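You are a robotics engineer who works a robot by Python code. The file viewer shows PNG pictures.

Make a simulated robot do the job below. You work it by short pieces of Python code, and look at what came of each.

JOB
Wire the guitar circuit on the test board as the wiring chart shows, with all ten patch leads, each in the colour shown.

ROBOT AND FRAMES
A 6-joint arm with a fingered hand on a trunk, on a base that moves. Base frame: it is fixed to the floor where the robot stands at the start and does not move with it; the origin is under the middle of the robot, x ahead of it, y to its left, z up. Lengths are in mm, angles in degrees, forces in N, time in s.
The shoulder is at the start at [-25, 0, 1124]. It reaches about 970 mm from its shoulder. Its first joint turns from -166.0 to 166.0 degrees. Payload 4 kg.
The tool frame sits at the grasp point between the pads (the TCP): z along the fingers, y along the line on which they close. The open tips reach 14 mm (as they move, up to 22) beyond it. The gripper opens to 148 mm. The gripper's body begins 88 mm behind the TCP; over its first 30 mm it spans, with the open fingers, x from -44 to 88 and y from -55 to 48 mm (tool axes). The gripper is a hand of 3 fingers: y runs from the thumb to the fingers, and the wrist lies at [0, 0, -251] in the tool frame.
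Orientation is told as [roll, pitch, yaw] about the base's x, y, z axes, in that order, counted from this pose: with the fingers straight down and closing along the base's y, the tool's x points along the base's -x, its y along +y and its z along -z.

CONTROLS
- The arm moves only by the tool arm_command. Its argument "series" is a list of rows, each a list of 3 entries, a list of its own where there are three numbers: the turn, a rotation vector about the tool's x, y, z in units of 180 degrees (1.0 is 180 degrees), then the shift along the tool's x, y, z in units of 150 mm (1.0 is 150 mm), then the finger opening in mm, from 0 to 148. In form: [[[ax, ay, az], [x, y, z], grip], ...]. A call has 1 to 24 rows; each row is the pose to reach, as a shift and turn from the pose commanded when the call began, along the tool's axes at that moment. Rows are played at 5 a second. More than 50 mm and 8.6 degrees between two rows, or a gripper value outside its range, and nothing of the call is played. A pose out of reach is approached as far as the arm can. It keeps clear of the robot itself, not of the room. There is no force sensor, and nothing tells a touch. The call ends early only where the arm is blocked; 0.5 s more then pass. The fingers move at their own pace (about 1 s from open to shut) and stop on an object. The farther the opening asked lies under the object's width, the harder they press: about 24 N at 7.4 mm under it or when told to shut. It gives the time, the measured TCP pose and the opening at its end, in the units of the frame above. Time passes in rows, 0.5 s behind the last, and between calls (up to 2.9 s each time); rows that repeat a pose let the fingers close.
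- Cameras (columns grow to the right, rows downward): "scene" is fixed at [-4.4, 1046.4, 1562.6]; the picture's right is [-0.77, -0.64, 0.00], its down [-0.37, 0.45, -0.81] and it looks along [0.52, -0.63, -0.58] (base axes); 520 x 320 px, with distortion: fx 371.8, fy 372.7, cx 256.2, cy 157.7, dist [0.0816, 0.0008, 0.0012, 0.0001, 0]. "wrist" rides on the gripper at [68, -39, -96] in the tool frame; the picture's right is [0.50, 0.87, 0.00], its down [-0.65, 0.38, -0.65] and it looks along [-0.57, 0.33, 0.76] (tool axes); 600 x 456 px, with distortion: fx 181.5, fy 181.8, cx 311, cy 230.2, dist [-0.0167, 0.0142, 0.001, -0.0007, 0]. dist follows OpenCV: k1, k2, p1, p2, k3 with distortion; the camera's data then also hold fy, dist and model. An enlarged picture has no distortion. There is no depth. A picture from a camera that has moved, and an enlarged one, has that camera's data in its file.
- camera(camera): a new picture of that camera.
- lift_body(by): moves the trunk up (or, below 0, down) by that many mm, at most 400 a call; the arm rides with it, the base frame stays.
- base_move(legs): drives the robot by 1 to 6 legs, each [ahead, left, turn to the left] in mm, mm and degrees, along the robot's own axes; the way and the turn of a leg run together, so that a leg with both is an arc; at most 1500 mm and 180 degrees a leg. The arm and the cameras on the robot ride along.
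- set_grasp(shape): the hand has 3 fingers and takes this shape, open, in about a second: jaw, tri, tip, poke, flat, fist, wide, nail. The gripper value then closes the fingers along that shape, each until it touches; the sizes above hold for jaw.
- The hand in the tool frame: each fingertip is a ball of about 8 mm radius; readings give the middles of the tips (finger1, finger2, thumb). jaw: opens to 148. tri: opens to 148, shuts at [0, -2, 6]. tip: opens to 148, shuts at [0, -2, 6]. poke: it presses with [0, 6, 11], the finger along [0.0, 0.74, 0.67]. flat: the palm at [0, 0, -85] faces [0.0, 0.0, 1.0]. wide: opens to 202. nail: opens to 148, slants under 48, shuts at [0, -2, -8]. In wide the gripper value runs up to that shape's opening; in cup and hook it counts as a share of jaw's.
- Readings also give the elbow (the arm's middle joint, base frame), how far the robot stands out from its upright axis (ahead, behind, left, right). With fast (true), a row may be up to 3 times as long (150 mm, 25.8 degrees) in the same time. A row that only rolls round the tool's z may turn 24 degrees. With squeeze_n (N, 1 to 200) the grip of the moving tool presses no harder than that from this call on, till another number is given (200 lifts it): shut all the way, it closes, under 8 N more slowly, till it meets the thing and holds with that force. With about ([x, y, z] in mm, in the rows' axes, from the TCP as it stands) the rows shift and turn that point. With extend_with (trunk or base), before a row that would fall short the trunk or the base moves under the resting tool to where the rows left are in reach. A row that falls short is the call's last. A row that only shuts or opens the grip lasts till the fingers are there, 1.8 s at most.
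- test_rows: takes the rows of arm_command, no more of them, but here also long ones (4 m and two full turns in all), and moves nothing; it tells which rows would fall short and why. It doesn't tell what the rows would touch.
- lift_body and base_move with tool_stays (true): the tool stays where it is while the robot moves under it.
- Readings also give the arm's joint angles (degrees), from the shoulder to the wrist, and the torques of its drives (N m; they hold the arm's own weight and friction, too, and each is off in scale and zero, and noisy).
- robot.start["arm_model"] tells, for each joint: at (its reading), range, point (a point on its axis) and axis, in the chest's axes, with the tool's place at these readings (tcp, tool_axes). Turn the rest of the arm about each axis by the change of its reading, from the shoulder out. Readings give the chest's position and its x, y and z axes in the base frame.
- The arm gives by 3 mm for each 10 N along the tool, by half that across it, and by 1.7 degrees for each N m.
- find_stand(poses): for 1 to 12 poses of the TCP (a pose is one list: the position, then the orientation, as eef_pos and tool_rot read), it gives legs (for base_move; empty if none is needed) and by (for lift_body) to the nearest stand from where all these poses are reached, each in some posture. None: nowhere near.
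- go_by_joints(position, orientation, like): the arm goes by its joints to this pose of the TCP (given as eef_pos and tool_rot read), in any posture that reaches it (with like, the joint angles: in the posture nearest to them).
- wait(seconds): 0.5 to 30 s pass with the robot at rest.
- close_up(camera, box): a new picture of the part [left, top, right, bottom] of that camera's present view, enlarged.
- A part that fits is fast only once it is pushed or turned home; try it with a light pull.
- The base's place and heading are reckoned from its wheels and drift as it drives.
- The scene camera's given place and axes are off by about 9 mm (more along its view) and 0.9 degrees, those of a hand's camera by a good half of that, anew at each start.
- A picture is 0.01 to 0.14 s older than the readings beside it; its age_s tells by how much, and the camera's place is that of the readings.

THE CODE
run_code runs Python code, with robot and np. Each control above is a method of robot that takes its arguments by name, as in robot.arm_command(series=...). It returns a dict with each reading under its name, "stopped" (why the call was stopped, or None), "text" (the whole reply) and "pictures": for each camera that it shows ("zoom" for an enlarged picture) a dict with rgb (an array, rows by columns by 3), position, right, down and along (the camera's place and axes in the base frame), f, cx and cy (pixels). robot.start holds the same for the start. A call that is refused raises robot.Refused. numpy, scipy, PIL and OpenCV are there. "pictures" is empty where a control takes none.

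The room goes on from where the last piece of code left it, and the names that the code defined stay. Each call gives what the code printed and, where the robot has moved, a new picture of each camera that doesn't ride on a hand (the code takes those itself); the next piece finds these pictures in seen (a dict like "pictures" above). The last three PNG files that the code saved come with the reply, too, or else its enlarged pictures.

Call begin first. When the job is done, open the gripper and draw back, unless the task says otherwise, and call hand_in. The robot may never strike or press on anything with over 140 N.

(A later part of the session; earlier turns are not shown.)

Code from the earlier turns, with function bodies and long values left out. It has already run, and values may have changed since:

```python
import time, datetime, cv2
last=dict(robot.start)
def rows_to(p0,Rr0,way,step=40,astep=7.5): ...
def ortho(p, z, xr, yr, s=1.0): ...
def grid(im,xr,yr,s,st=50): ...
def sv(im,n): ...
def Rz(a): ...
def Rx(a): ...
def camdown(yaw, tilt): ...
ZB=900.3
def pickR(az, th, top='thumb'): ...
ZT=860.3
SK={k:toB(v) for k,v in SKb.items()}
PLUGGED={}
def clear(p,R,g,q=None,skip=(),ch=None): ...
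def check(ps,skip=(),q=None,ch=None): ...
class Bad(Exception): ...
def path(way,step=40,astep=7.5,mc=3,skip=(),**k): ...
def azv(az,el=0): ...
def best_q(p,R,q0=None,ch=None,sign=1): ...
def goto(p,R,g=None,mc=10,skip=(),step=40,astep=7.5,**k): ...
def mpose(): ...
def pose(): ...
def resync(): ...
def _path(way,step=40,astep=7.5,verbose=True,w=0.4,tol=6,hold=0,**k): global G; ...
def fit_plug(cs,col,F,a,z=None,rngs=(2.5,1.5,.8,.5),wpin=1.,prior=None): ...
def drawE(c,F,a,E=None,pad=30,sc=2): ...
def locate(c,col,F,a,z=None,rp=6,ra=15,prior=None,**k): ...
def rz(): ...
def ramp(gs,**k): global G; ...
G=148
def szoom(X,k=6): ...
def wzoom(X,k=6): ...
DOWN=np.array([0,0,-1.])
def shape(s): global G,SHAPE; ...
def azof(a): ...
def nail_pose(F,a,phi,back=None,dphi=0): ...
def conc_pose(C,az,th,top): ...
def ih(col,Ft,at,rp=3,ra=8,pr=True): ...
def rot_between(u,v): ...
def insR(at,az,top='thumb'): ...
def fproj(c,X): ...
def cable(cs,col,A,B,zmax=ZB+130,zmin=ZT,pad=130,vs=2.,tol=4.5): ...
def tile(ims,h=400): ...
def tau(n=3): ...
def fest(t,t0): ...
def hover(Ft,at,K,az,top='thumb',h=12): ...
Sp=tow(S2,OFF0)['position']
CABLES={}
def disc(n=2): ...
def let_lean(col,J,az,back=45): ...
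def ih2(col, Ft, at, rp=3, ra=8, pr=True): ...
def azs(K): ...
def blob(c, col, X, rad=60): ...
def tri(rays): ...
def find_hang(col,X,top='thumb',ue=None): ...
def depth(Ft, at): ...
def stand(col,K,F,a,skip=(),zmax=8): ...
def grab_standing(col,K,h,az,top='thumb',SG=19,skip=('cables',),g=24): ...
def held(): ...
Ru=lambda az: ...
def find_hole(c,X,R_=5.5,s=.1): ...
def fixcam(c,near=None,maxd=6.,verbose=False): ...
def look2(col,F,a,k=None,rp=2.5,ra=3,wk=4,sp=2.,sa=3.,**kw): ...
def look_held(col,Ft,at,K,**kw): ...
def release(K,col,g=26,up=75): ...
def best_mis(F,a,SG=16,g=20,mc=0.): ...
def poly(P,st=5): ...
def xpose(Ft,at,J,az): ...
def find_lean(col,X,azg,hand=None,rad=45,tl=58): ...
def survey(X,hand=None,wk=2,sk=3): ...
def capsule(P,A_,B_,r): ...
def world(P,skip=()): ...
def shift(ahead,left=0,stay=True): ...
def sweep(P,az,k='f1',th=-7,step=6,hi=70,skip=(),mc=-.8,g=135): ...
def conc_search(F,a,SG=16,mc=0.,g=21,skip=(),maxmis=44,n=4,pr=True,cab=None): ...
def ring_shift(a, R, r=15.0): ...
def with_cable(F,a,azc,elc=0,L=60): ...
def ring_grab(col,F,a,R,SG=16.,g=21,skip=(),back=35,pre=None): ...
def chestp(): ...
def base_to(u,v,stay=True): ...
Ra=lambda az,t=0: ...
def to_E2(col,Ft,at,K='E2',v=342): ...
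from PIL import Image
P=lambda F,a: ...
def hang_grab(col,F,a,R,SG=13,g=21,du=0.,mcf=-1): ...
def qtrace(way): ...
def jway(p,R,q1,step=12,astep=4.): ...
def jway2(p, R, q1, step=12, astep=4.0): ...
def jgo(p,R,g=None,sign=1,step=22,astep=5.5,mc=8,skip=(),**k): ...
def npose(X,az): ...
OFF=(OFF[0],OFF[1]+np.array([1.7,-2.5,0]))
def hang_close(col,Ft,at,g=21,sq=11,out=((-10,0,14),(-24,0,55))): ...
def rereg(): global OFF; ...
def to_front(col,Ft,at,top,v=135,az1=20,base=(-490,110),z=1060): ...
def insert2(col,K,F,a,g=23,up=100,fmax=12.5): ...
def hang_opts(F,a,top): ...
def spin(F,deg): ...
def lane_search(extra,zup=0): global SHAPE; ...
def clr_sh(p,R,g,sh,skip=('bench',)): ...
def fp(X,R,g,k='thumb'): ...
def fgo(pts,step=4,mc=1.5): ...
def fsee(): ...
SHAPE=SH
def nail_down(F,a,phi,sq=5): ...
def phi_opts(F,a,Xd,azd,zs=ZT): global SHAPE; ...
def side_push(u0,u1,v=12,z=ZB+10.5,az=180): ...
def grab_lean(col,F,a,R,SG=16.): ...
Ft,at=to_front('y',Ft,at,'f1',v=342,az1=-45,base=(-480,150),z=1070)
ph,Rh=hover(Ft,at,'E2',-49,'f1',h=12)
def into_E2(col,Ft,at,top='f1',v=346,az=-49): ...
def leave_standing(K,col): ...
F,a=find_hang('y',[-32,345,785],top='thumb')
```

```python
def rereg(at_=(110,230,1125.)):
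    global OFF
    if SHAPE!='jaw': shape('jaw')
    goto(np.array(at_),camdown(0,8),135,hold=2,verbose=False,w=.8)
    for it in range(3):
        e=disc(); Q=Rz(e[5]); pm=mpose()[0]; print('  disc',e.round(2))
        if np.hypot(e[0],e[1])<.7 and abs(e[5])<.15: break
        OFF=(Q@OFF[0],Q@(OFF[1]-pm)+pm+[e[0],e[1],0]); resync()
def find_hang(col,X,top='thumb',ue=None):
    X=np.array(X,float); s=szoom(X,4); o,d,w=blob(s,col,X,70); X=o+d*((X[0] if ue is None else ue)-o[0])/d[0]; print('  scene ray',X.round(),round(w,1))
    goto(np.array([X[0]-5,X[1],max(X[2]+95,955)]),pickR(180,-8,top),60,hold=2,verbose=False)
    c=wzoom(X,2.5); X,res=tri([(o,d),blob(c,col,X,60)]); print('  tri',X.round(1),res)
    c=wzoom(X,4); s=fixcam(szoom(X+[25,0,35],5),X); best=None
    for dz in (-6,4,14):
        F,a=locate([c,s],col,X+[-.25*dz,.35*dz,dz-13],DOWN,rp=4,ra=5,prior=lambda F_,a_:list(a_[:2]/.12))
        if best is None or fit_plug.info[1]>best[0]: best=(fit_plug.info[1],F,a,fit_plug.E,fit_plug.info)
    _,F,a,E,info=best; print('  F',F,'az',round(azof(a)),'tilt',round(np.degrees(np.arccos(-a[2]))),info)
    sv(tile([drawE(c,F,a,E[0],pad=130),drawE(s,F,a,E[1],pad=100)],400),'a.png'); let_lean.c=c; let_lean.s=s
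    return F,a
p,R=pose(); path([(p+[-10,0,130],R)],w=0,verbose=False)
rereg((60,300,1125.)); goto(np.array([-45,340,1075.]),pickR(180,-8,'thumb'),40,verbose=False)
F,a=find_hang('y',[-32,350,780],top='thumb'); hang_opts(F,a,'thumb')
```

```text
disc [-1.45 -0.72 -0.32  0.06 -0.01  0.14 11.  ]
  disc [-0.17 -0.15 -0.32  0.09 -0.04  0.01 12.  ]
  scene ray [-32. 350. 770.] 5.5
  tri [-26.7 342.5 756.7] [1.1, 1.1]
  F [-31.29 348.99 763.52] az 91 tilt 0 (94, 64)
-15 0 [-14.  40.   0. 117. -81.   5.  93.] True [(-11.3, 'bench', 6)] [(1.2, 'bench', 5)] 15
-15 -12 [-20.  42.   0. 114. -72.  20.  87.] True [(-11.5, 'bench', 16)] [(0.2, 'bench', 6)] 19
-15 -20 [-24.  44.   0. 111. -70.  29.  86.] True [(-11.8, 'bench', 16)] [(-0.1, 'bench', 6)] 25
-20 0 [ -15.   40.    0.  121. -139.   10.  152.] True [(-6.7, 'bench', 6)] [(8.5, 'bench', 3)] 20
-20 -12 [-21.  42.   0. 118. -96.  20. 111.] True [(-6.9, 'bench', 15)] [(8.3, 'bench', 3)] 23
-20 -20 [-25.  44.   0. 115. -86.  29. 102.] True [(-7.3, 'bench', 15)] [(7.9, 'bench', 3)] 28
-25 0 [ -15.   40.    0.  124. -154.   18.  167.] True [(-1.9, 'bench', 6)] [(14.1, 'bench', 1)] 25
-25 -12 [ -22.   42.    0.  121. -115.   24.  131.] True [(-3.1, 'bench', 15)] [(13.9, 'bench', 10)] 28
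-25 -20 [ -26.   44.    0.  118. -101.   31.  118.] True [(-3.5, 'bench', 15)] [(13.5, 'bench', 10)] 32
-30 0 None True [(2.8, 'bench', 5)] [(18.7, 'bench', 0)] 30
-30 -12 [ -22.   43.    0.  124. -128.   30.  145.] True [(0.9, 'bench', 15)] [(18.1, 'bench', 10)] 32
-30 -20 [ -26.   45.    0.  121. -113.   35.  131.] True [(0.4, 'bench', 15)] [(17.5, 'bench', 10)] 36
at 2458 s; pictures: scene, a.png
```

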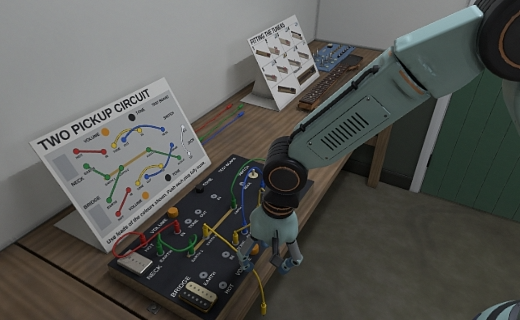

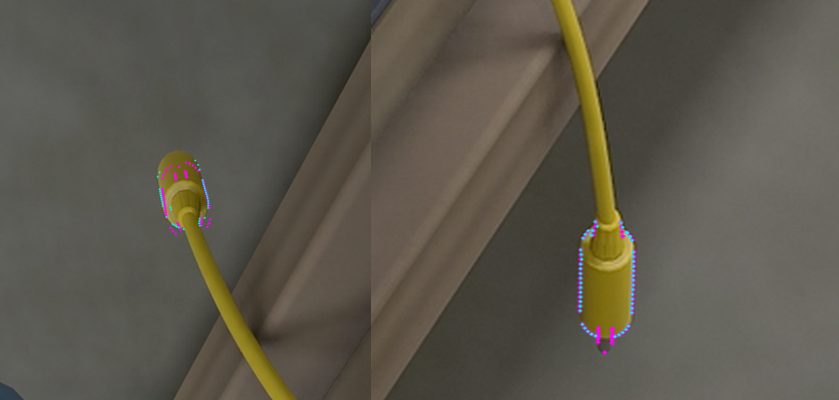

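```python
Ft,at=hang_grab('y',F+[.5,-.5,-1],a,Rx(-7)@pickR(180,-32,'thumb'),SG=14.5,g=20,du=-1,mcf=-1)
```

```text
look [ 5.4 -1.6  1.9] [ 0.23 -0.16 -0.96] (60, 30)
  look [-9.2  7.3  6. ] [-0.02  0.01 -1.  ] (59, 57)
  clr [(4.7, 'bench', 14), (19.3, 'board', 11)]
  contact 0.3 [-0.6  1.3  0.6]
   [ 1.2 -6.2 19.6] [ 0.14 -0.54  0.83] s [-17.3 -21.3  -4.7] d [18.  14.  17.1] (59, 52)
at 2465 s; pictures: scene, a.png
```

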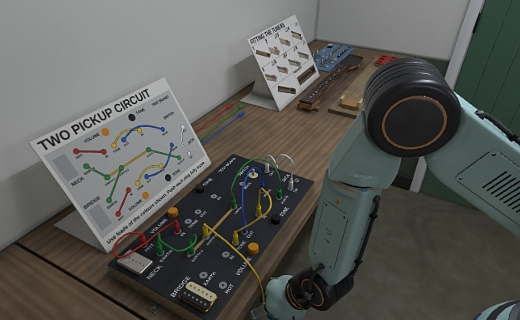

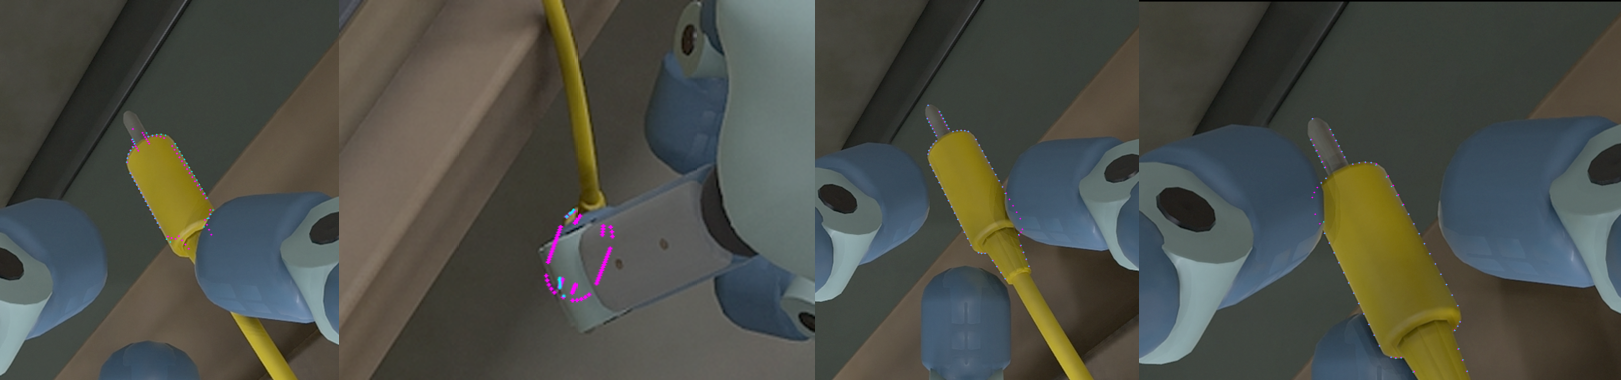

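```python
Ft,at=hang_close('y',Ft,at,g=20)
base=chestp()
for az in (-40,-62,-80):
    ph,Rh=hover(Ft,at,'NTI',az,'thumb',h=12); print(az,clear(ph,Rh,8)[:2],clear(ph-[0,0,25],Rh,22)[:3])
print(azs('NTI'))
```

```text
[ 1.5 -5.4 19.5] [ 0.14 -0.45  0.88] ang 28.0 s [-16.  -20.1  -9.9] d [12.8 11.  12.4] (44, 30) gap 14.1
   in [3.8, 6.8, 7.3] r [12.8 13.1 12.1] z [5.7 4.7 5.1] 14.1 2468.3
   [ 0.5 -4.3 20. ] [ 0.1  -0.39  0.91] ang 24.0 s [-18.4 -19.5 -12. ] d [11.8 11.2 12.7] (35, 31) gap 15.1
   in [3.1, 7.0, 7.5] r [11.8 13.4 11.2] z [3.4 4.3 3.9] 15.1 2470.9
-40 [(19.8, 'cG3', 6), (23.6, 'tN', 21)] [(-1.0, 'board', 20), (10.9, 'tN', 23), (23.9, 'cG3', 6)]
-62 [(9.8, 'cG3', 6), (26.8, 'board', 20)] [(-1.0, 'board', 20), (10.0, 'cG3', 7), (18.6, 'tN', 11)]
-80 [(9.1, 'cG3', 6), (26.8, 'board', 20)] [(-1.0, 'board', 20), (1.8, 'cG3', 6), (13.8, 'tN', 11)]
128.50412522397238
at 2471 s; pictures: scene, a.png
```

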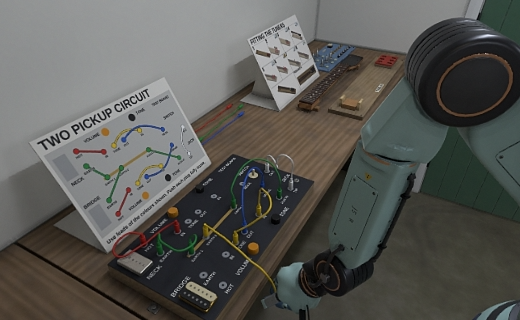

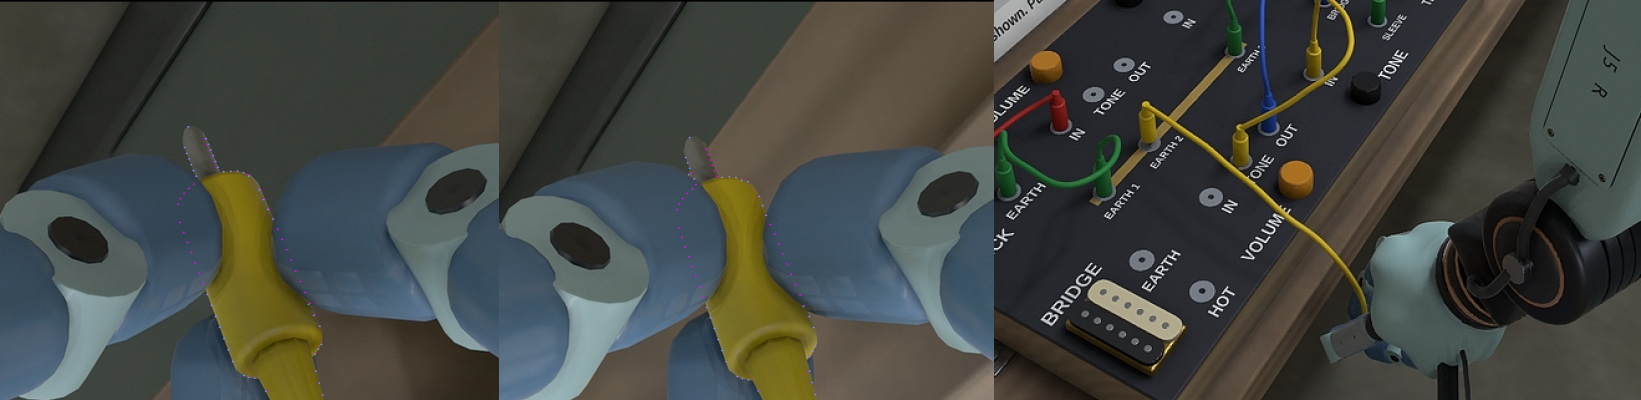

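```python
top='thumb'
way=[(np.array([-55,348,900.]),Rx(-22)@pickR(180,-24,top)),(np.array([-30,340,975.]),Rx(-22)@pickR(180,-6,top)),(np.array([20,325,1045.]),pickR(205,-5,top))]
qtrace(way); path(way,step=12,astep=4,w=0,mc=3); print(rz()); i0=szoom(np.array([80,300,1000.]),2.4)['rgb']
base_to(-400,190); Ft,at=ih2('y',Ft,at,rp=2,ra=5)
ph,Rh=hover(Ft,at,'NTI',-52,top,h=12)
way=[(np.array([90,270,1060.]),insR(at,255,top)),(np.array([195,220,1045.]),Rh),(ph+[0,4,40],Rh),(ph,Rh)]
qtrace(way); print(check(rows_to(*pose(),[(w[0],w[1],G) for w in way],12,5)))
sv(tile([i0,drawE(ih.c,Ft,at,fit_plug.E[0],pad=200)],420),'a.png')
```

```text
n 20 min q5 27.0 maxstep [ 2.  1.  0.  4. 14.  5. 14.] err 0.0 end [ -9.  20.   0.  94.   0.  54. -17.]
at [  20.  325. 1045.] gap 14.5 q [ -9.  20.   0.  94.   0.  55. -17.] clr (23.4, 'bench', 0)
('r', array([11.8, 12. , 11.2]), 'z', array([3.4, 4. , 3.9]), 14.5, 2475.6)
  base None [35.1, 427.8, 9.1] chest [-402.  190. 1128.] tcp [  20.  327. 1046.]
   [ 0.  -3.  20.4] [ 0.08 -0.29  0.95] ang 17.8 s [-18.1 -19.2 -13.3] d [12.1  9.6 12.7] (33, 24) gap 14.4
  n 35 min q5 42.0 maxstep [1. 2. 0. 3. 2. 2. 7.] err 0.2 end [   6.   41.    0.   75.   18.   66. -143.]
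(np.float64(0.10095090568123212), (11.7, 'cG3', 6), np.float64(8.05568050379167), array([   5.61,   40.75,    0.  ,   75.02,   17.85,   66.4 , -142.94]))
at 2480 s; pictures: scene, a.png
```

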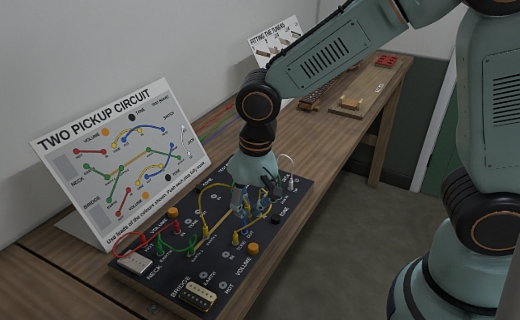

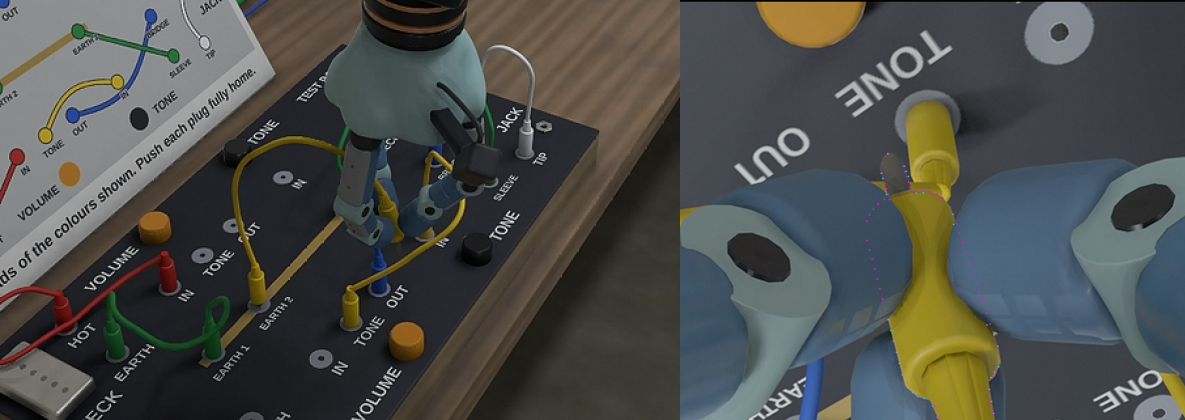

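```python
path(way,step=10,astep=5,hold=2,w=.6,mc=2); print(rz())
F,a=look_held('y',Ft,at,'NTI')
sv(tile([szoom(np.array([170,250,950.]),3)['rgb'],drawE(look2.c,F,a,look2.E[0],pad=70),drawE(look2.s,F,a,look2.E[1],pad=40)],400),'c.png')
h=insert2('y','NTI',F,a,g=24,up=130)
```

```text
at [210.05 194.06 945.83] gap 14.2 q [   6.   41.    0.   75.   18.   66. -143.] clr (11.7, 'cG3', 6)
('r', array([10.5, 12. , 10.1]), 'z', array([3.8, 4. , 4.1]), 14.2, 2488.3)
  tip [-1.3  1.3 13.2] axis [-0.04  0.06 -1.  ] (73, 49) [37, 36] fix [-0.6  2.1]
  tip [0.5 1.1 4.5] axis [ 0.    0.03 -1.  ] (74, 52) [36, 38] fix [-0.1  2. ]
  tip [ 0.2 -0.2  2.4] axis [ 0.01  0.03 -1.  ] (73, 48) [37, 36] fix [-0.5  0.9]
  push  0:-0.5 3:0.3 5:2.2 8:3.4
  tip [ 0.1 -0.1 -5.7] axis [-0.    0.04 -1.  ] (73, 60) [34, 39] fix [-1.   1.4]
   r [10.8 12.  10.5] z [3.9 4.  3.5] 14.5 2496.1
  push  8:1.3 11:5.0 13:6.1 15:8.0 16:7.5 18:6.6 19:8.0 21:12.1 22:15.6
  seated NTI [0.03 0.02 0.4 ] [ 0.02  0.01 -1.  ] (34, 29)
  seated NTI [-0.06  0.07 -0.18] [ 0.01  0.   -1.  ] (108, 98)
at 2511 s; pictures: scene, c.png, a.png, b.png
```

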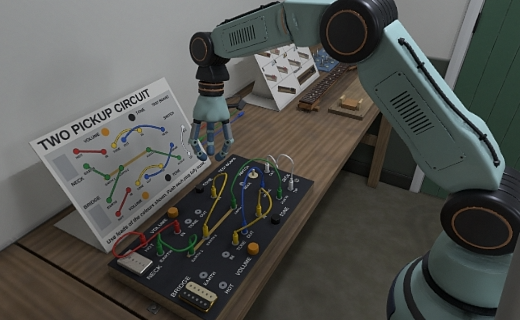

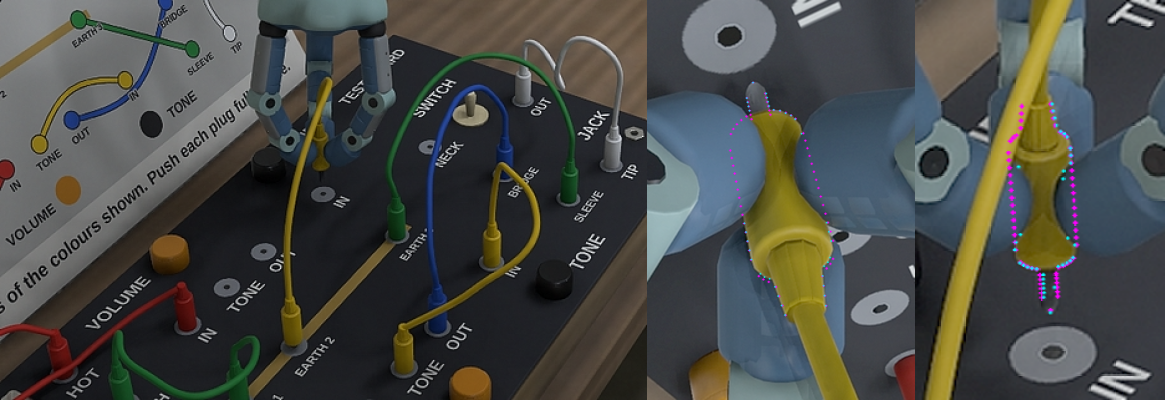

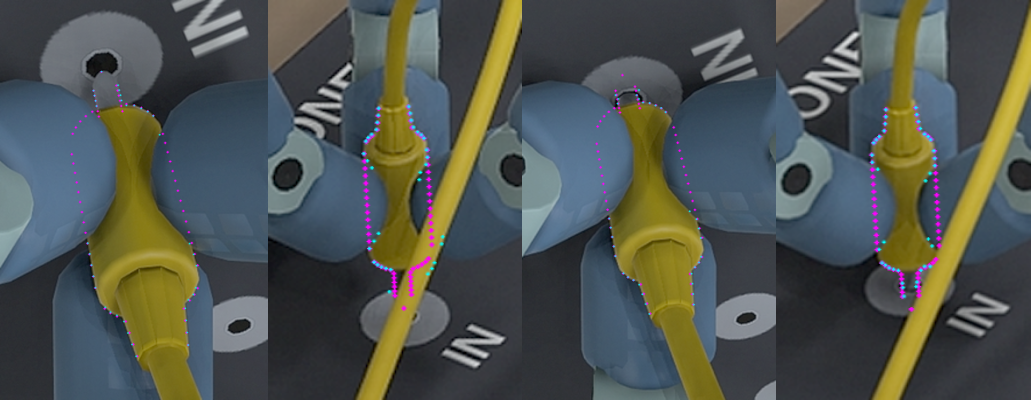

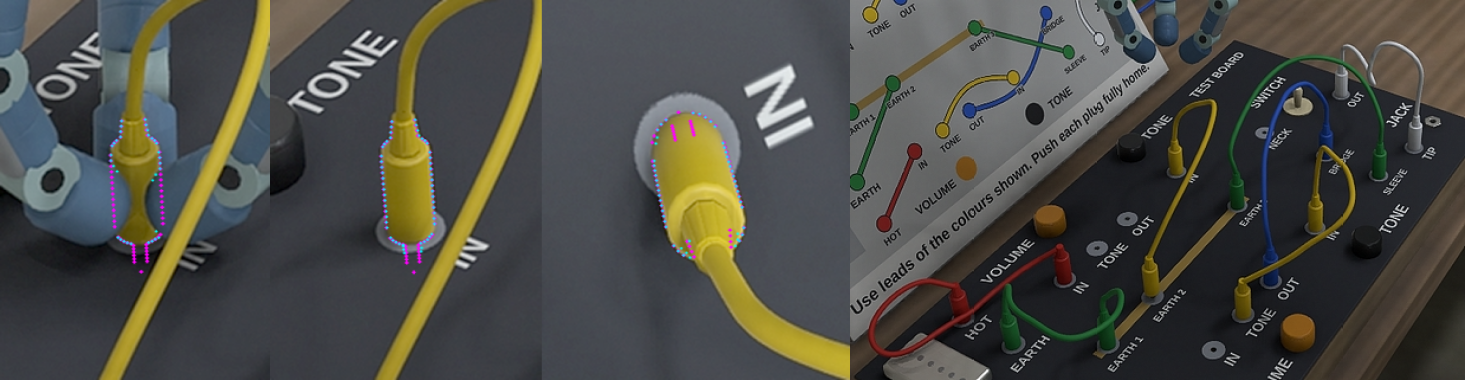

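```python
goto(np.array([215,290,1120.]),camdown(0,8),120,hold=2,verbose=False)
cs=[fixcam(szoom(np.array([170,260,950.]),3.5),SK['NVO']),wzoom(np.array([165,260,950.]),1.8)]
C=cable(cs,'y',SK['NTI']+[0,0,37],SK['E2']+[0,0,43],pad=90,zmin=ZB+30,zmax=ZB+160); print(len(C)*5); print(C[::4].round().tolist())
CABLES['tmp']=C[:-5]
for az in range(0,120,10):
    print(az,[x for x in clear(*conc_pose(SK['E2']+[0,0,25.5],az,0,'thumb'),24,None,('pE2',)) if x[1]!='board'][:2],'|',[x for x in clear(*conc_pose(SK['NVT']+[0,0,19],az,0,'thumb'),22,None,('ctmp','pE2')) if x[1]!='board'][:2])
CABLES.pop('tmp'); print(azs('NVT'))
sv(tile([cs[0]['rgb'],cs[1]['rgb']],420),'a.png')
```

```text
250
[[209.0, 198.0, 939.0], [205.0, 197.0, 956.0], [196.0, 197.0, 973.0], [181.0, 200.0, 986.0], [166.0, 206.0, 998.0], [151.0, 216.0, 1007.0], [141.0, 231.0, 1014.0], [133.0, 249.0, 1012.0], [129.0, 267.0, 1006.0], [129.0, 284.0, 995.0], [131.0, 299.0, 982.0], [134.0, 311.0, 967.0], [137.0, 321.0, 950.0]]
0 [(0.5, 'ctmp', 7), (10.5, 'cG1', 16)] | [(0.7, 'vN', 21), (6.3, 'pNVI', 12)]
10 [(-5.1, 'ctmp', 7), (16.0, 'cG1', 16)] | [(1.6, 'vN', 21), (11.0, 'pNVI', 12)]
20 [(-5.7, 'ctmp', 7), (22.7, 'pNVI', 24)] | [(3.5, 'vN', 21), (15.8, 'pNVI', 11)]
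30 [(-0.9, 'ctmp', 8), (24.8, 'pNVI', 24)] | [(6.3, 'vN', 21), (19.9, 'pNVI', 11)]
40 [(5.7, 'ctmp', 8), (28.8, 'pNVI', 24)] | [(9.6, 'vN', 20), (15.9, 'pNVI', 21)]
50 [(12.9, 'ctmp', 8), (23.5, 'pE1', 23)] | [(11.1, 'pNVI', 22), (12.8, 'vN', 20)]
60 [(18.0, 'pE1', 23), (20.0, 'ctmp', 8)] | [(6.3, 'pNVI', 22), (9.7, 'cR1', 23)]
70 [(13.0, 'pE1', 24), (16.8, 'cG1', 23)] | [(1.5, 'pNVI', 23), (4.9, 'cR1', 23)]
80 [(9.1, 'pE1', 24), (12.6, 'cG1', 24)] | [(-3.5, 'pNVI', 23), (1.6, 'cR1', 23)]
90 [(7.7, 'pE1', 24), (10.5, 'cG1', 24)] | [(-6.0, 'pNVI', 23), (1.3, 'cR1', 23)]
100 [(9.1, 'pE1', 24), (10.2, 'cG1', 25)] | [(-3.6, 'pNVI', 23), (2.0, 'vN', 1)]
110 [(6.7, 'ctmp', 17), (8.7, 'cG1', 26)] | [(0.9, 'vN', 1), (1.4, 'pNVI', 23)]
134.12318471130936
at 2514 s; pictures: scene, a.png
```

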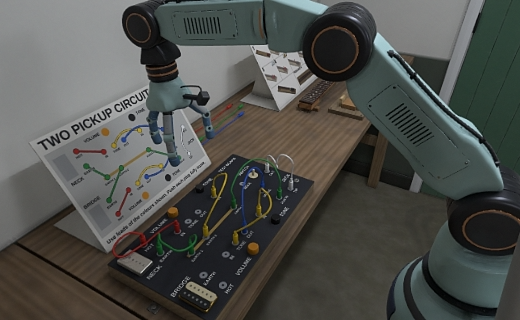

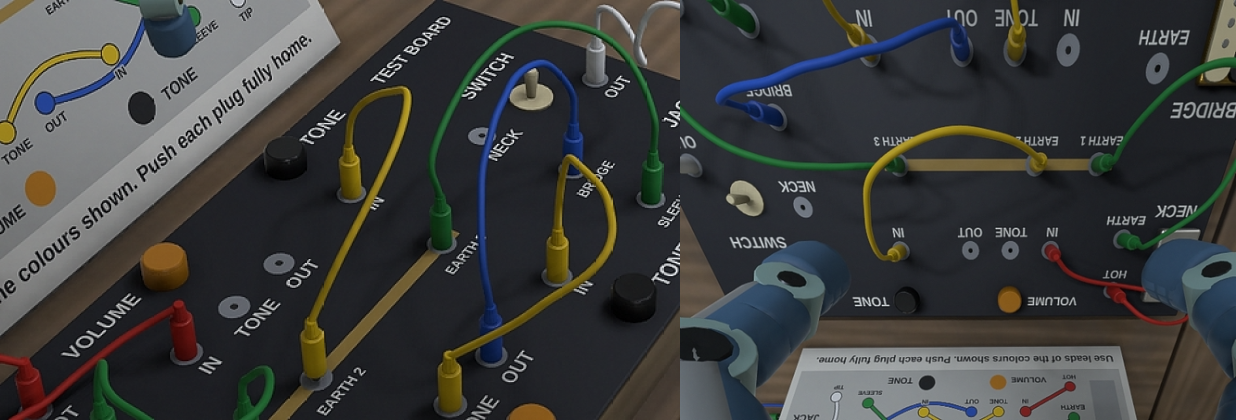

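```python
def move_plug(col,K0,K1,az0,az1,h0=6.6,top='thumb',via=()):
    Ft,at,i0=grab_standing(col,K0,h0,az0,top=top)
    p,R=pose()
    path([(p+[0,0,14],R)],step=3,w=0,verbose=False,skip=('cables','p'+K0),mc=-1)
    path([(p+[0,0,32],R)],step=6,w=0,verbose=False,skip=('cables','p'+K0),mc=-1); PLUGGED.pop(K0)
    Ft,at=ih2(col,Ft,at,ra=5); print(depth(Ft,at),*rz())
    if last['finger_gap']<9: raise Bad('not held')
    ph,Rh=hover(Ft,at,K1,az1,top,h=12)
    path([(np.array(x[0],float),insR(at,x[1],top)) for x in via]+[(ph+[0,0,14],Rh),(ph,Rh)],step=10,astep=4,hold=2,w=.6,skip=('cables',))
    F,a=look_held(col,Ft,at,K1)
    sv(tile([szoom(SK[K1]+[-30,-20,40],3)['rgb'],drawE(look2.c,F,a,look2.E[0],pad=70),drawE(look2.s,F,a,look2.E[1],pad=40)],400),'c.png'); return F,a
F,a=move_plug('y','E2','NVT',57,52)
```

```text
hand off [ 0.4 -2.   0. ] 5
   r [10.6 10.4 11.6] z [4.1 3.6 4.5] 13.8 2526.4
   [ 2.7 -3.9 18.7] [ 0.2  -0.26  0.94] ang 19.2 s [-14.9 -18.2 -12.1] d [ 9.2  9.4 11.3] (19, 14) gap 13.9
[4.2, 6.0, 4.6] r [ 9.  10.2 11.6] z [4.3 4.1 4.5] 13.9 2528.7
at [211.43 307.81 944.42] gap 13.9 q [-13.  52.   0.  53.  -3.  86. 141.] clr (16.2, 'pNVI', 22)
  tip [-10.6  -1.4   7.6] axis [-0.37 -0.09 -0.93] (60, 40) [21, 39] fix [-0.   0.7]
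at 2531 s; pictures: scene, c.png
```

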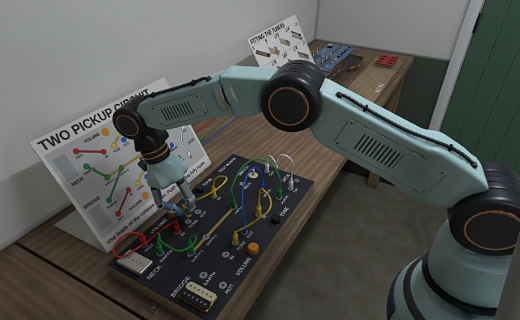

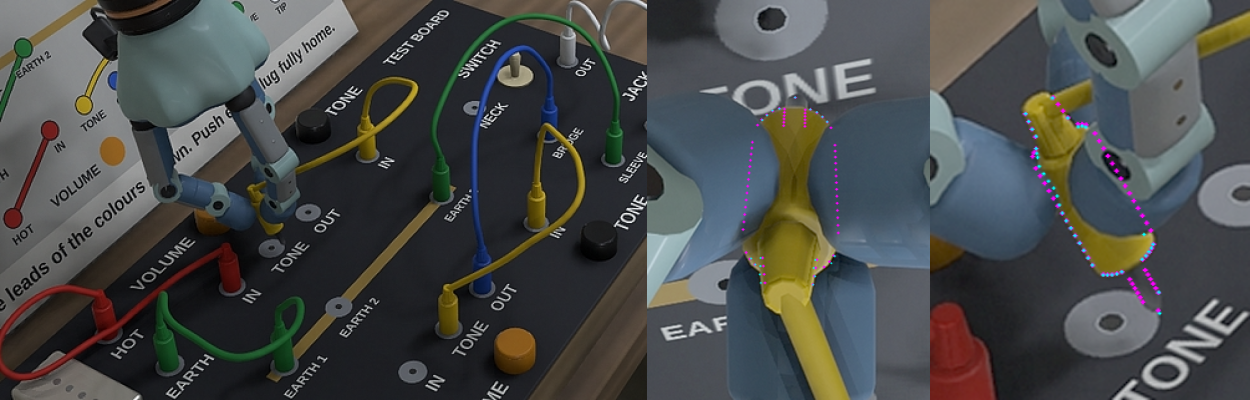

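```python
def upright_at(col,K,F,a,h=11):
    pp,RR=pose(); Q=rot_between(a,DOWN); tip=F+13.5*a; tgt=SK[K]+[0,0,h]
    path([(tgt+Q@(pp-tip),Q@RR)],step=4,astep=3.5,w=0,hold=2,verbose=False,mc=0,skip=('cables',))
    return look2(col,tgt-13.5*DOWN,DOWN,K,sa=6.,ra=5)
F,a=upright_at('y','NVT',F,a)
h=insert2('y','NVT',F,a,g=22,up=125)
```

```text
tip [ 0.2  0.2 11.7] axis [ 0.   -0.01 -1.  ] (65, 44) [18, 47] fix [-0.3  1.6]
  tip [-0.2  0.6  5.4] axis [-0.   -0.01 -1.  ] (65, 43) [20, 45] fix [-1.   1.5]
  tip [-1.2  0.1  1.6] axis [ 0.   -0.01 -1.  ] (62, 41) [20, 42] fix [-0.4  0. ]
  tip [ 0.1 -0.3  1.7] axis [-0.   -0.01 -1.  ] (64, 41) [20, 44] fix [0.1 1.9]
  push  1:0.7 3:2.2 6:3.9 8:4.0
  tip [-0.1  0.1 -6.8] axis [-0.01  0.01 -1.  ] (59, 48) [17, 42] fix [0.2 2.2]
   r [ 9.  10.2 12.3] z [4.3 4.1 5.3] 13.4 2539.6
  push  9:2.4 12:5.3 13:7.0 15:5.8 16:5.3 18:6.5 19:9.4 21:10.5 22:15.1
  seated NVT [ 0.02  0.01 -0.02] [ 0.01 -0.01 -1.  ] (35, 27)
  seated NVT [-0.32  0.21 -0.15] [-0.02  0.01 -1.  ] (100, 90)
at 2552 s; pictures: scene, a.png, b.png
```

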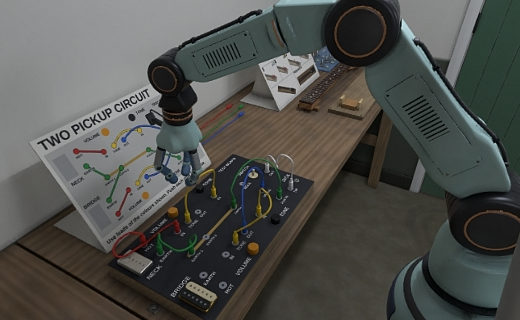

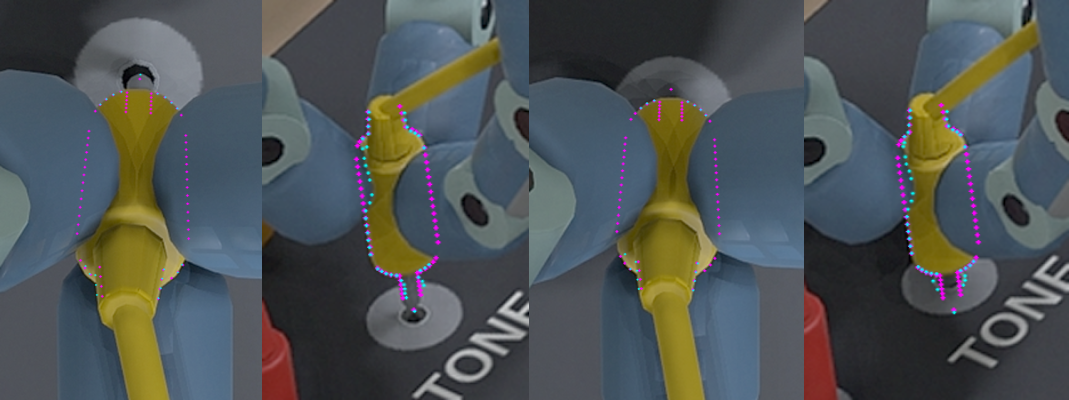

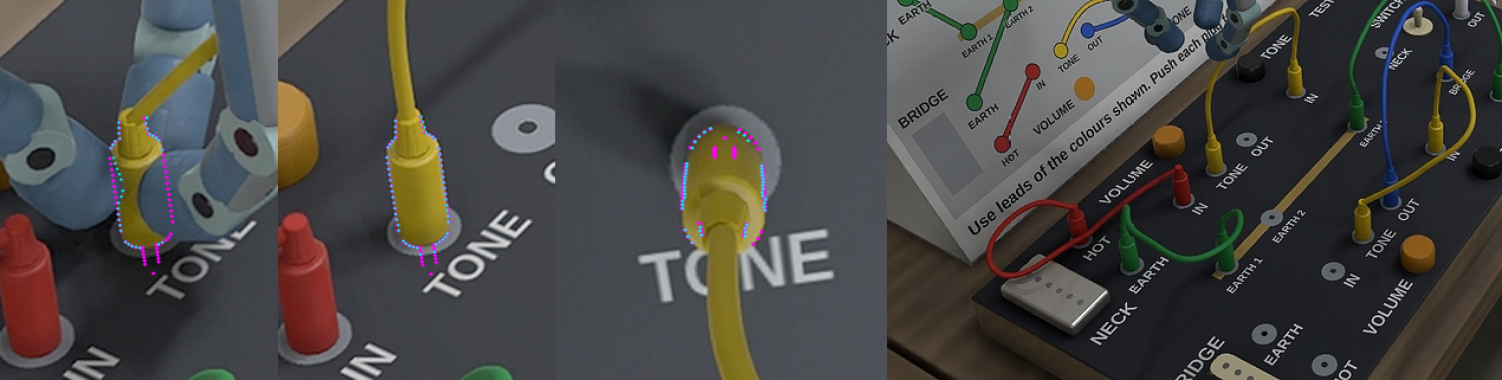

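```python
p,R=pose(); _path([(p+[0,0,55],R)],step=10,w=0,tol=10)
goto(np.array([225,250,1135.]),camdown(0,-5),135,hold=2,verbose=False)
def mapc(k,col,A,B,hand=None,pad=100,wk=1.8,save=True):
    X=(SK[A]+SK[B])/2+[0,0,50]; cs=[fixcam(szoom(X,3.3),SK[A]),wzoom(X,wk)]
    C=cable(cs,col,SK[A]+[0,0,37],SK[B]+[0,0,37],pad=pad,zmin=ZB+8,zmax=ZB+170); print(k,len(C)*5); print(C[::4].round().astype(int).tolist())
    if 220<len(C)*5<285: CABLES[k]=C
    if save: sv(tile([cs[0]['rgb'],cs[1]['rgb']],420),'a.png')
mapc('Y1','y','NTI','NVT')
```

```text
Y1 250
[[208, 198, 938], [198, 212, 948], [193, 217, 966], [193, 212, 985], [188, 217, 1003], [183, 229, 1018], [183, 246, 1026], [187, 266, 1026], [193, 283, 1019], [201, 295, 1005], [207, 300, 987], [211, 304, 968], [211, 306, 948]]
at 2560 s; pictures: scene, a.png
```

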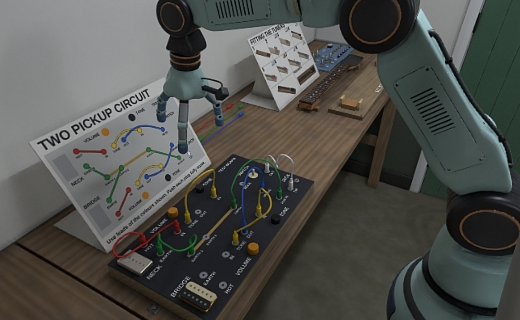

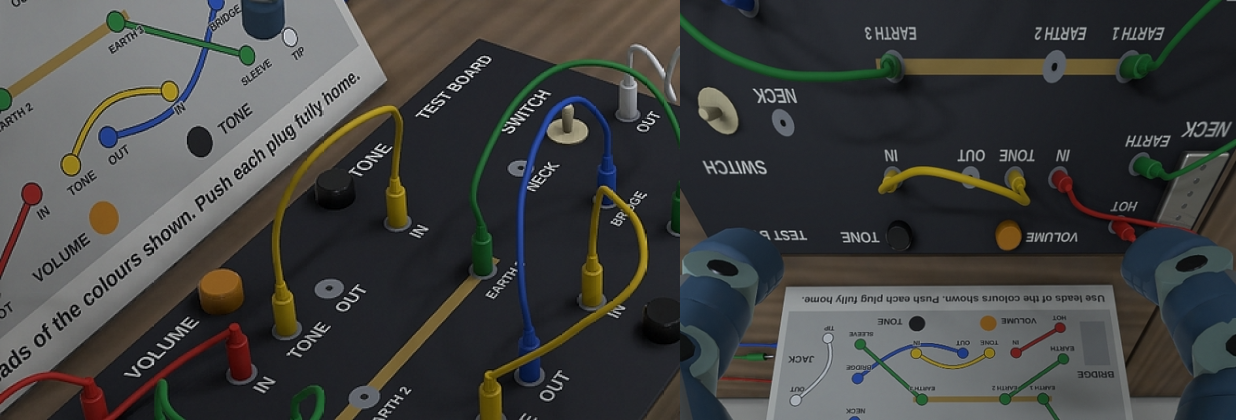

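```python
R=pickR(0,0,'f1'); W=[np.array(x,float) for x in ((262,258,1075),(255,258,1000),(200,258,992),(160,258,982),(138,258,972))]
print([[x for x in clear(w,R,8,None,('cY1',))][:1] for w in W],best_q(W[0],R))
goto(W[0],R,8,verbose=False,mc=5); t0=None
for w in W[1:]:
    path([(w,R)],step=8,w=0,skip=('cY1',),mc=2,verbose=False); t0=tau(1) if t0 is None else t0; print(w,fest(tau(1),t0))
i0=szoom(np.array([170,256,960.]),3.3)['rgb']
path([(np.array([165,258,1000.]),R),(np.array([200,258,1060.]),R),(np.array([210,258,1120.]),R)],step=10,w=0,skip=('cY1',),mc=2,verbose=False)
goto(np.array([215,250,1135.]),camdown(0,0),135,hold=2,verbose=False)
mapc('Y1','y','NTI','NVT'); sv(i0,'b.png')
```

```text
[[(132.4, 'pNVT', 20)], [(66.4, 'pNVT', 20)], [(51.3, 'pNVT', 20)], [(28.1, 'cB2', 16)], [(5.2, 'cB2', 16)]] [-7.22 37.18  0.   57.53 -0.98 77.64 66.66]
[ 255.  258. 1000.] [-0. -0. -0.]
[200. 258. 992.] [-0.32 -0.18  3.13]
[160. 258. 982.] [-0.17 -0.12  5.67]
[138. 258. 972.] [ 0.83 -0.07  7.47]
Y1 255
[[208, 198, 938], [194, 212, 940], [185, 224, 952], [180, 234, 969], [177, 235, 989], [175, 232, 1008], [173, 243, 1022], [175, 262, 1025], [180, 281, 1022], [189, 291, 1008], [198, 298, 992], [204, 304, 974], [207, 307, 954]]
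at 2580 s; pictures: scene, a.png, b.png
```

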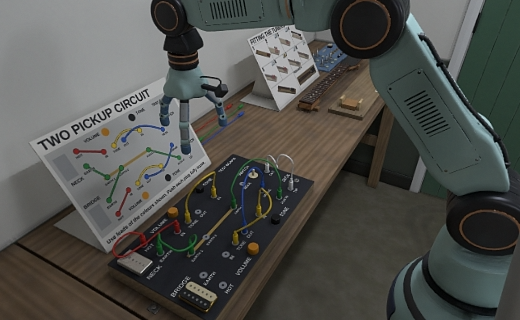

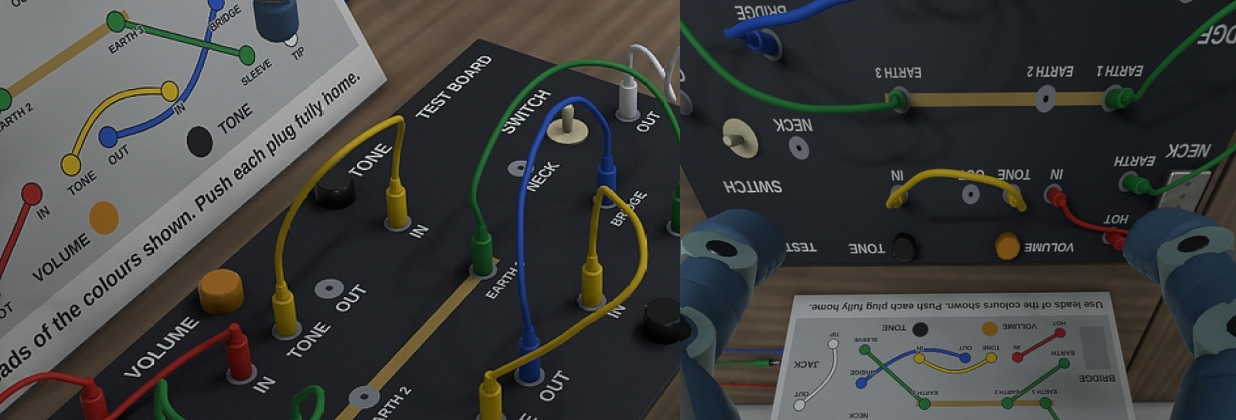

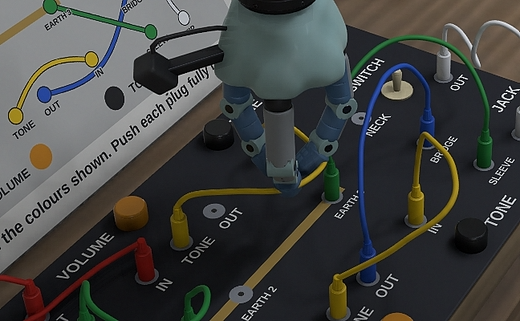

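```python
print(last['text']); print(chestp())
for ch in ((-345,-150),(-320,-180),(-300,-180),(-280,-180)):
    sh=np.array([ch[0]+27,ch[1],1127])
    print(ch,[round(np.linalg.norm(np.array([u,v,1113])-sh)) for u,v in ((433,-297),(455,-55),(507,-180),(440,-200))])
Image.fromarray(robot.camera(camera='scene')['pictures']['scene']['rgb']).resize((1040,640)).save('a.png')
```

```text
t: 2580.0
eef_pos: [579.8, 583.6, 1134.3]
tool_rot: [0.1, -0.2, -20.1]
finger_gap: 133.3
shape: jaw
fingertips: [[65.2, 38.1, 5.6], [-65.3, 38.1, 5.8], [0.4, -75.7, 5.4]]
joint angles: [-7.1, 26.7, 0.0, 66.2, -1.0, 79.4, -53.4]
joint torques: [0.53, -20.3, -0.04, -8.23, -0.08, 0.09, 0.03]
elbow: [243.7, 488.4, 1411.5]
joints allow a turn about the tool's z of: [220.0, -110.0]
trunk travel left (down, up): [-273.0, 44.0]
robot x, y, heading: [35.1, 427.8, 9.1]
stands out: [648.0, 279.0, 345.0, 260.0]
chest position: [-17.3, 419.3, 1127.8]
chest axes: [[0.9785, 0.1568, -0.1343], [-0.1582, 0.9874, 0.0], [0.1326, 0.0212, 0.9909]]
[-400.82  190.26 1127.8 ]
(-345, -150) [765, 779, 826, 760]
(-320, -180) [736, 759, 800, 733]
(-300, -180) [716, 739, 780, 713]
(-280, -180) [696, 719, 760, 693]
at 2580 s; pictures: a.png
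```

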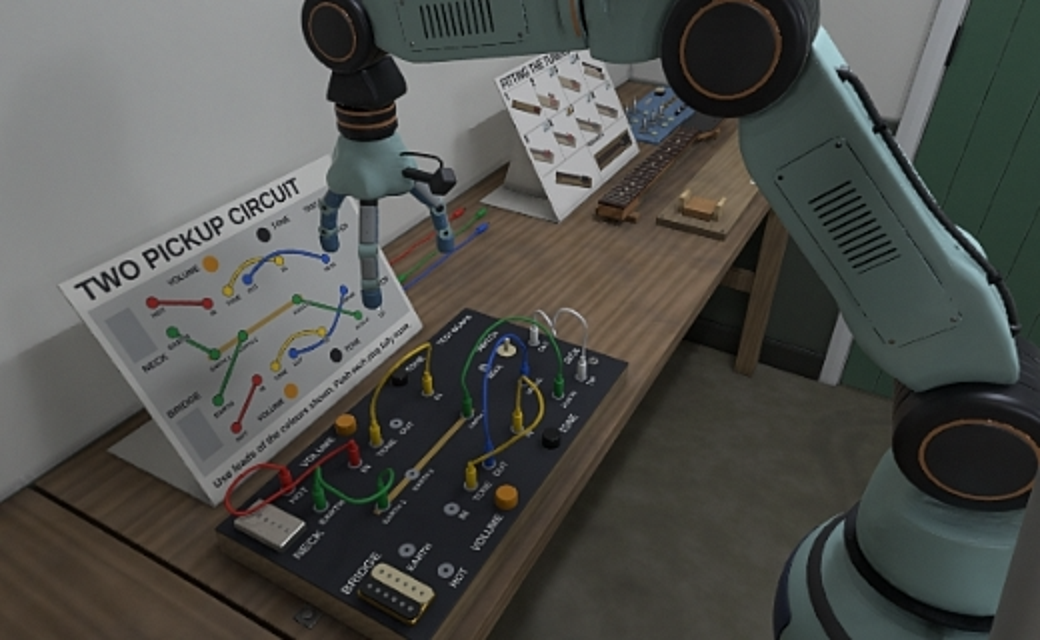

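```python
print(Sp); s=szoom(np.array([-330,190,800.]),2)
ax=OFF[0]@np.array([last['robot x, y, heading'][0],last['robot x, y, heading'][1],0])+OFF[1]; print(ax)
s=szoom(np.array([-330,100,800.]),1.5); im=s['rgb'].copy()
for z,r in ((500,200),(600,200),(700,200),(800,150),(860,150),(950,100)):
    P=np.array([[ax[0]+r*np.cos(t),ax[1]+r*np.sin(t),z] for t in np.linspace(0,2*np.pi,90)]); u=fproj(s,P)[0]
    for x in u: cv2.circle(im,(int(x[0]),int(x[1])),0,(255,255,0),1)
    cv2.putText(im,f'{z}/{r}',tuple(int(t) for t in u[0]),0,.35,(255,0,255),1)
sv(cv2.resize(im,None,fx=2,fy=2),'a.png')
p,R=nail_pose(np.array([433,-310,ZT+6]),azv(-90),0); pb=OFF[0].T@(p-OFF[1]); print(robot.find_stand(poses=[list(pb)+[0,0,0]])['text'])
```

```text
[-276.56  808.54 1560.34]
[-347.74  189.7     0.  ]
legs: [[300.0, -225.0, 0.0]]
by: -100.0
at 2580 s; pictures: scene, a.png
```

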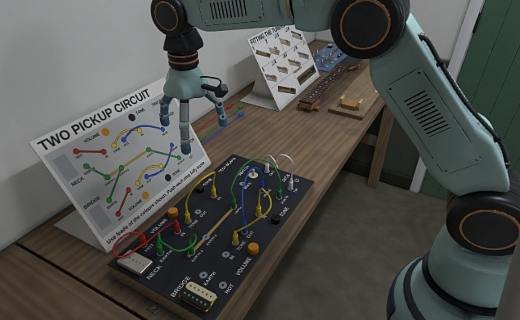

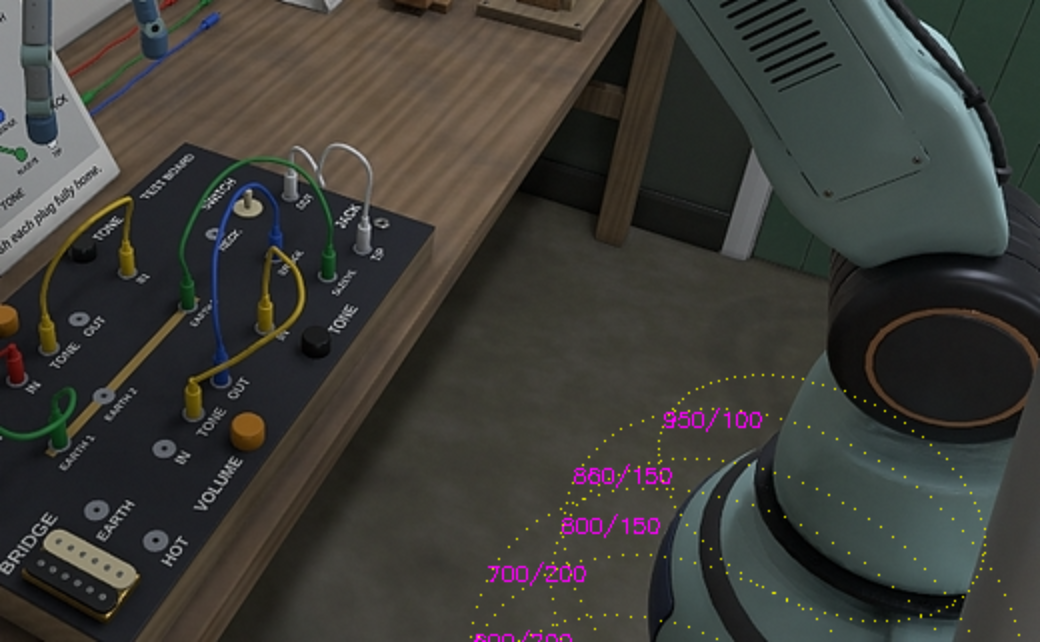

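```python
goto(np.array([150,60,1135.]),camdown(0,8),135,verbose=False)
base_to(-360,-150); i0=szoom(np.array([-150,-150,600.]),1.6)['rgb']
base_to(-275,-160); print(last['stands out'])
rereg((150,200,1125.))
c,s=survey([440,-180,ZT],hand=[370,-180,1080],wk=1.25,sk=3)
im=grid(ortho(c,ZT+3,(250,545),(-420,80),.55),(250,545),(-420,80),.55)
sv(im,'a.png'); sv(i0,'b.png')
```

```text
base None [132.1, 101.2, 8.8] chest [-359. -148. 1127.] tcp [ 153.   58. 1135.]
  base None [219.9, 105.1, 8.7] chest [-277. -159. 1128.] tcp [ 150.   59. 1137.]
[463.0, 279.0, 345.0, 260.0]
  disc [-2.93  1.72  0.82  0.06  0.03 -0.11  9.5 ]
  disc [-0.26 -0.05  0.92  0.07 -0.04  0.   15.5 ]
at 2596 s; pictures: scene, a.png, b.png
```

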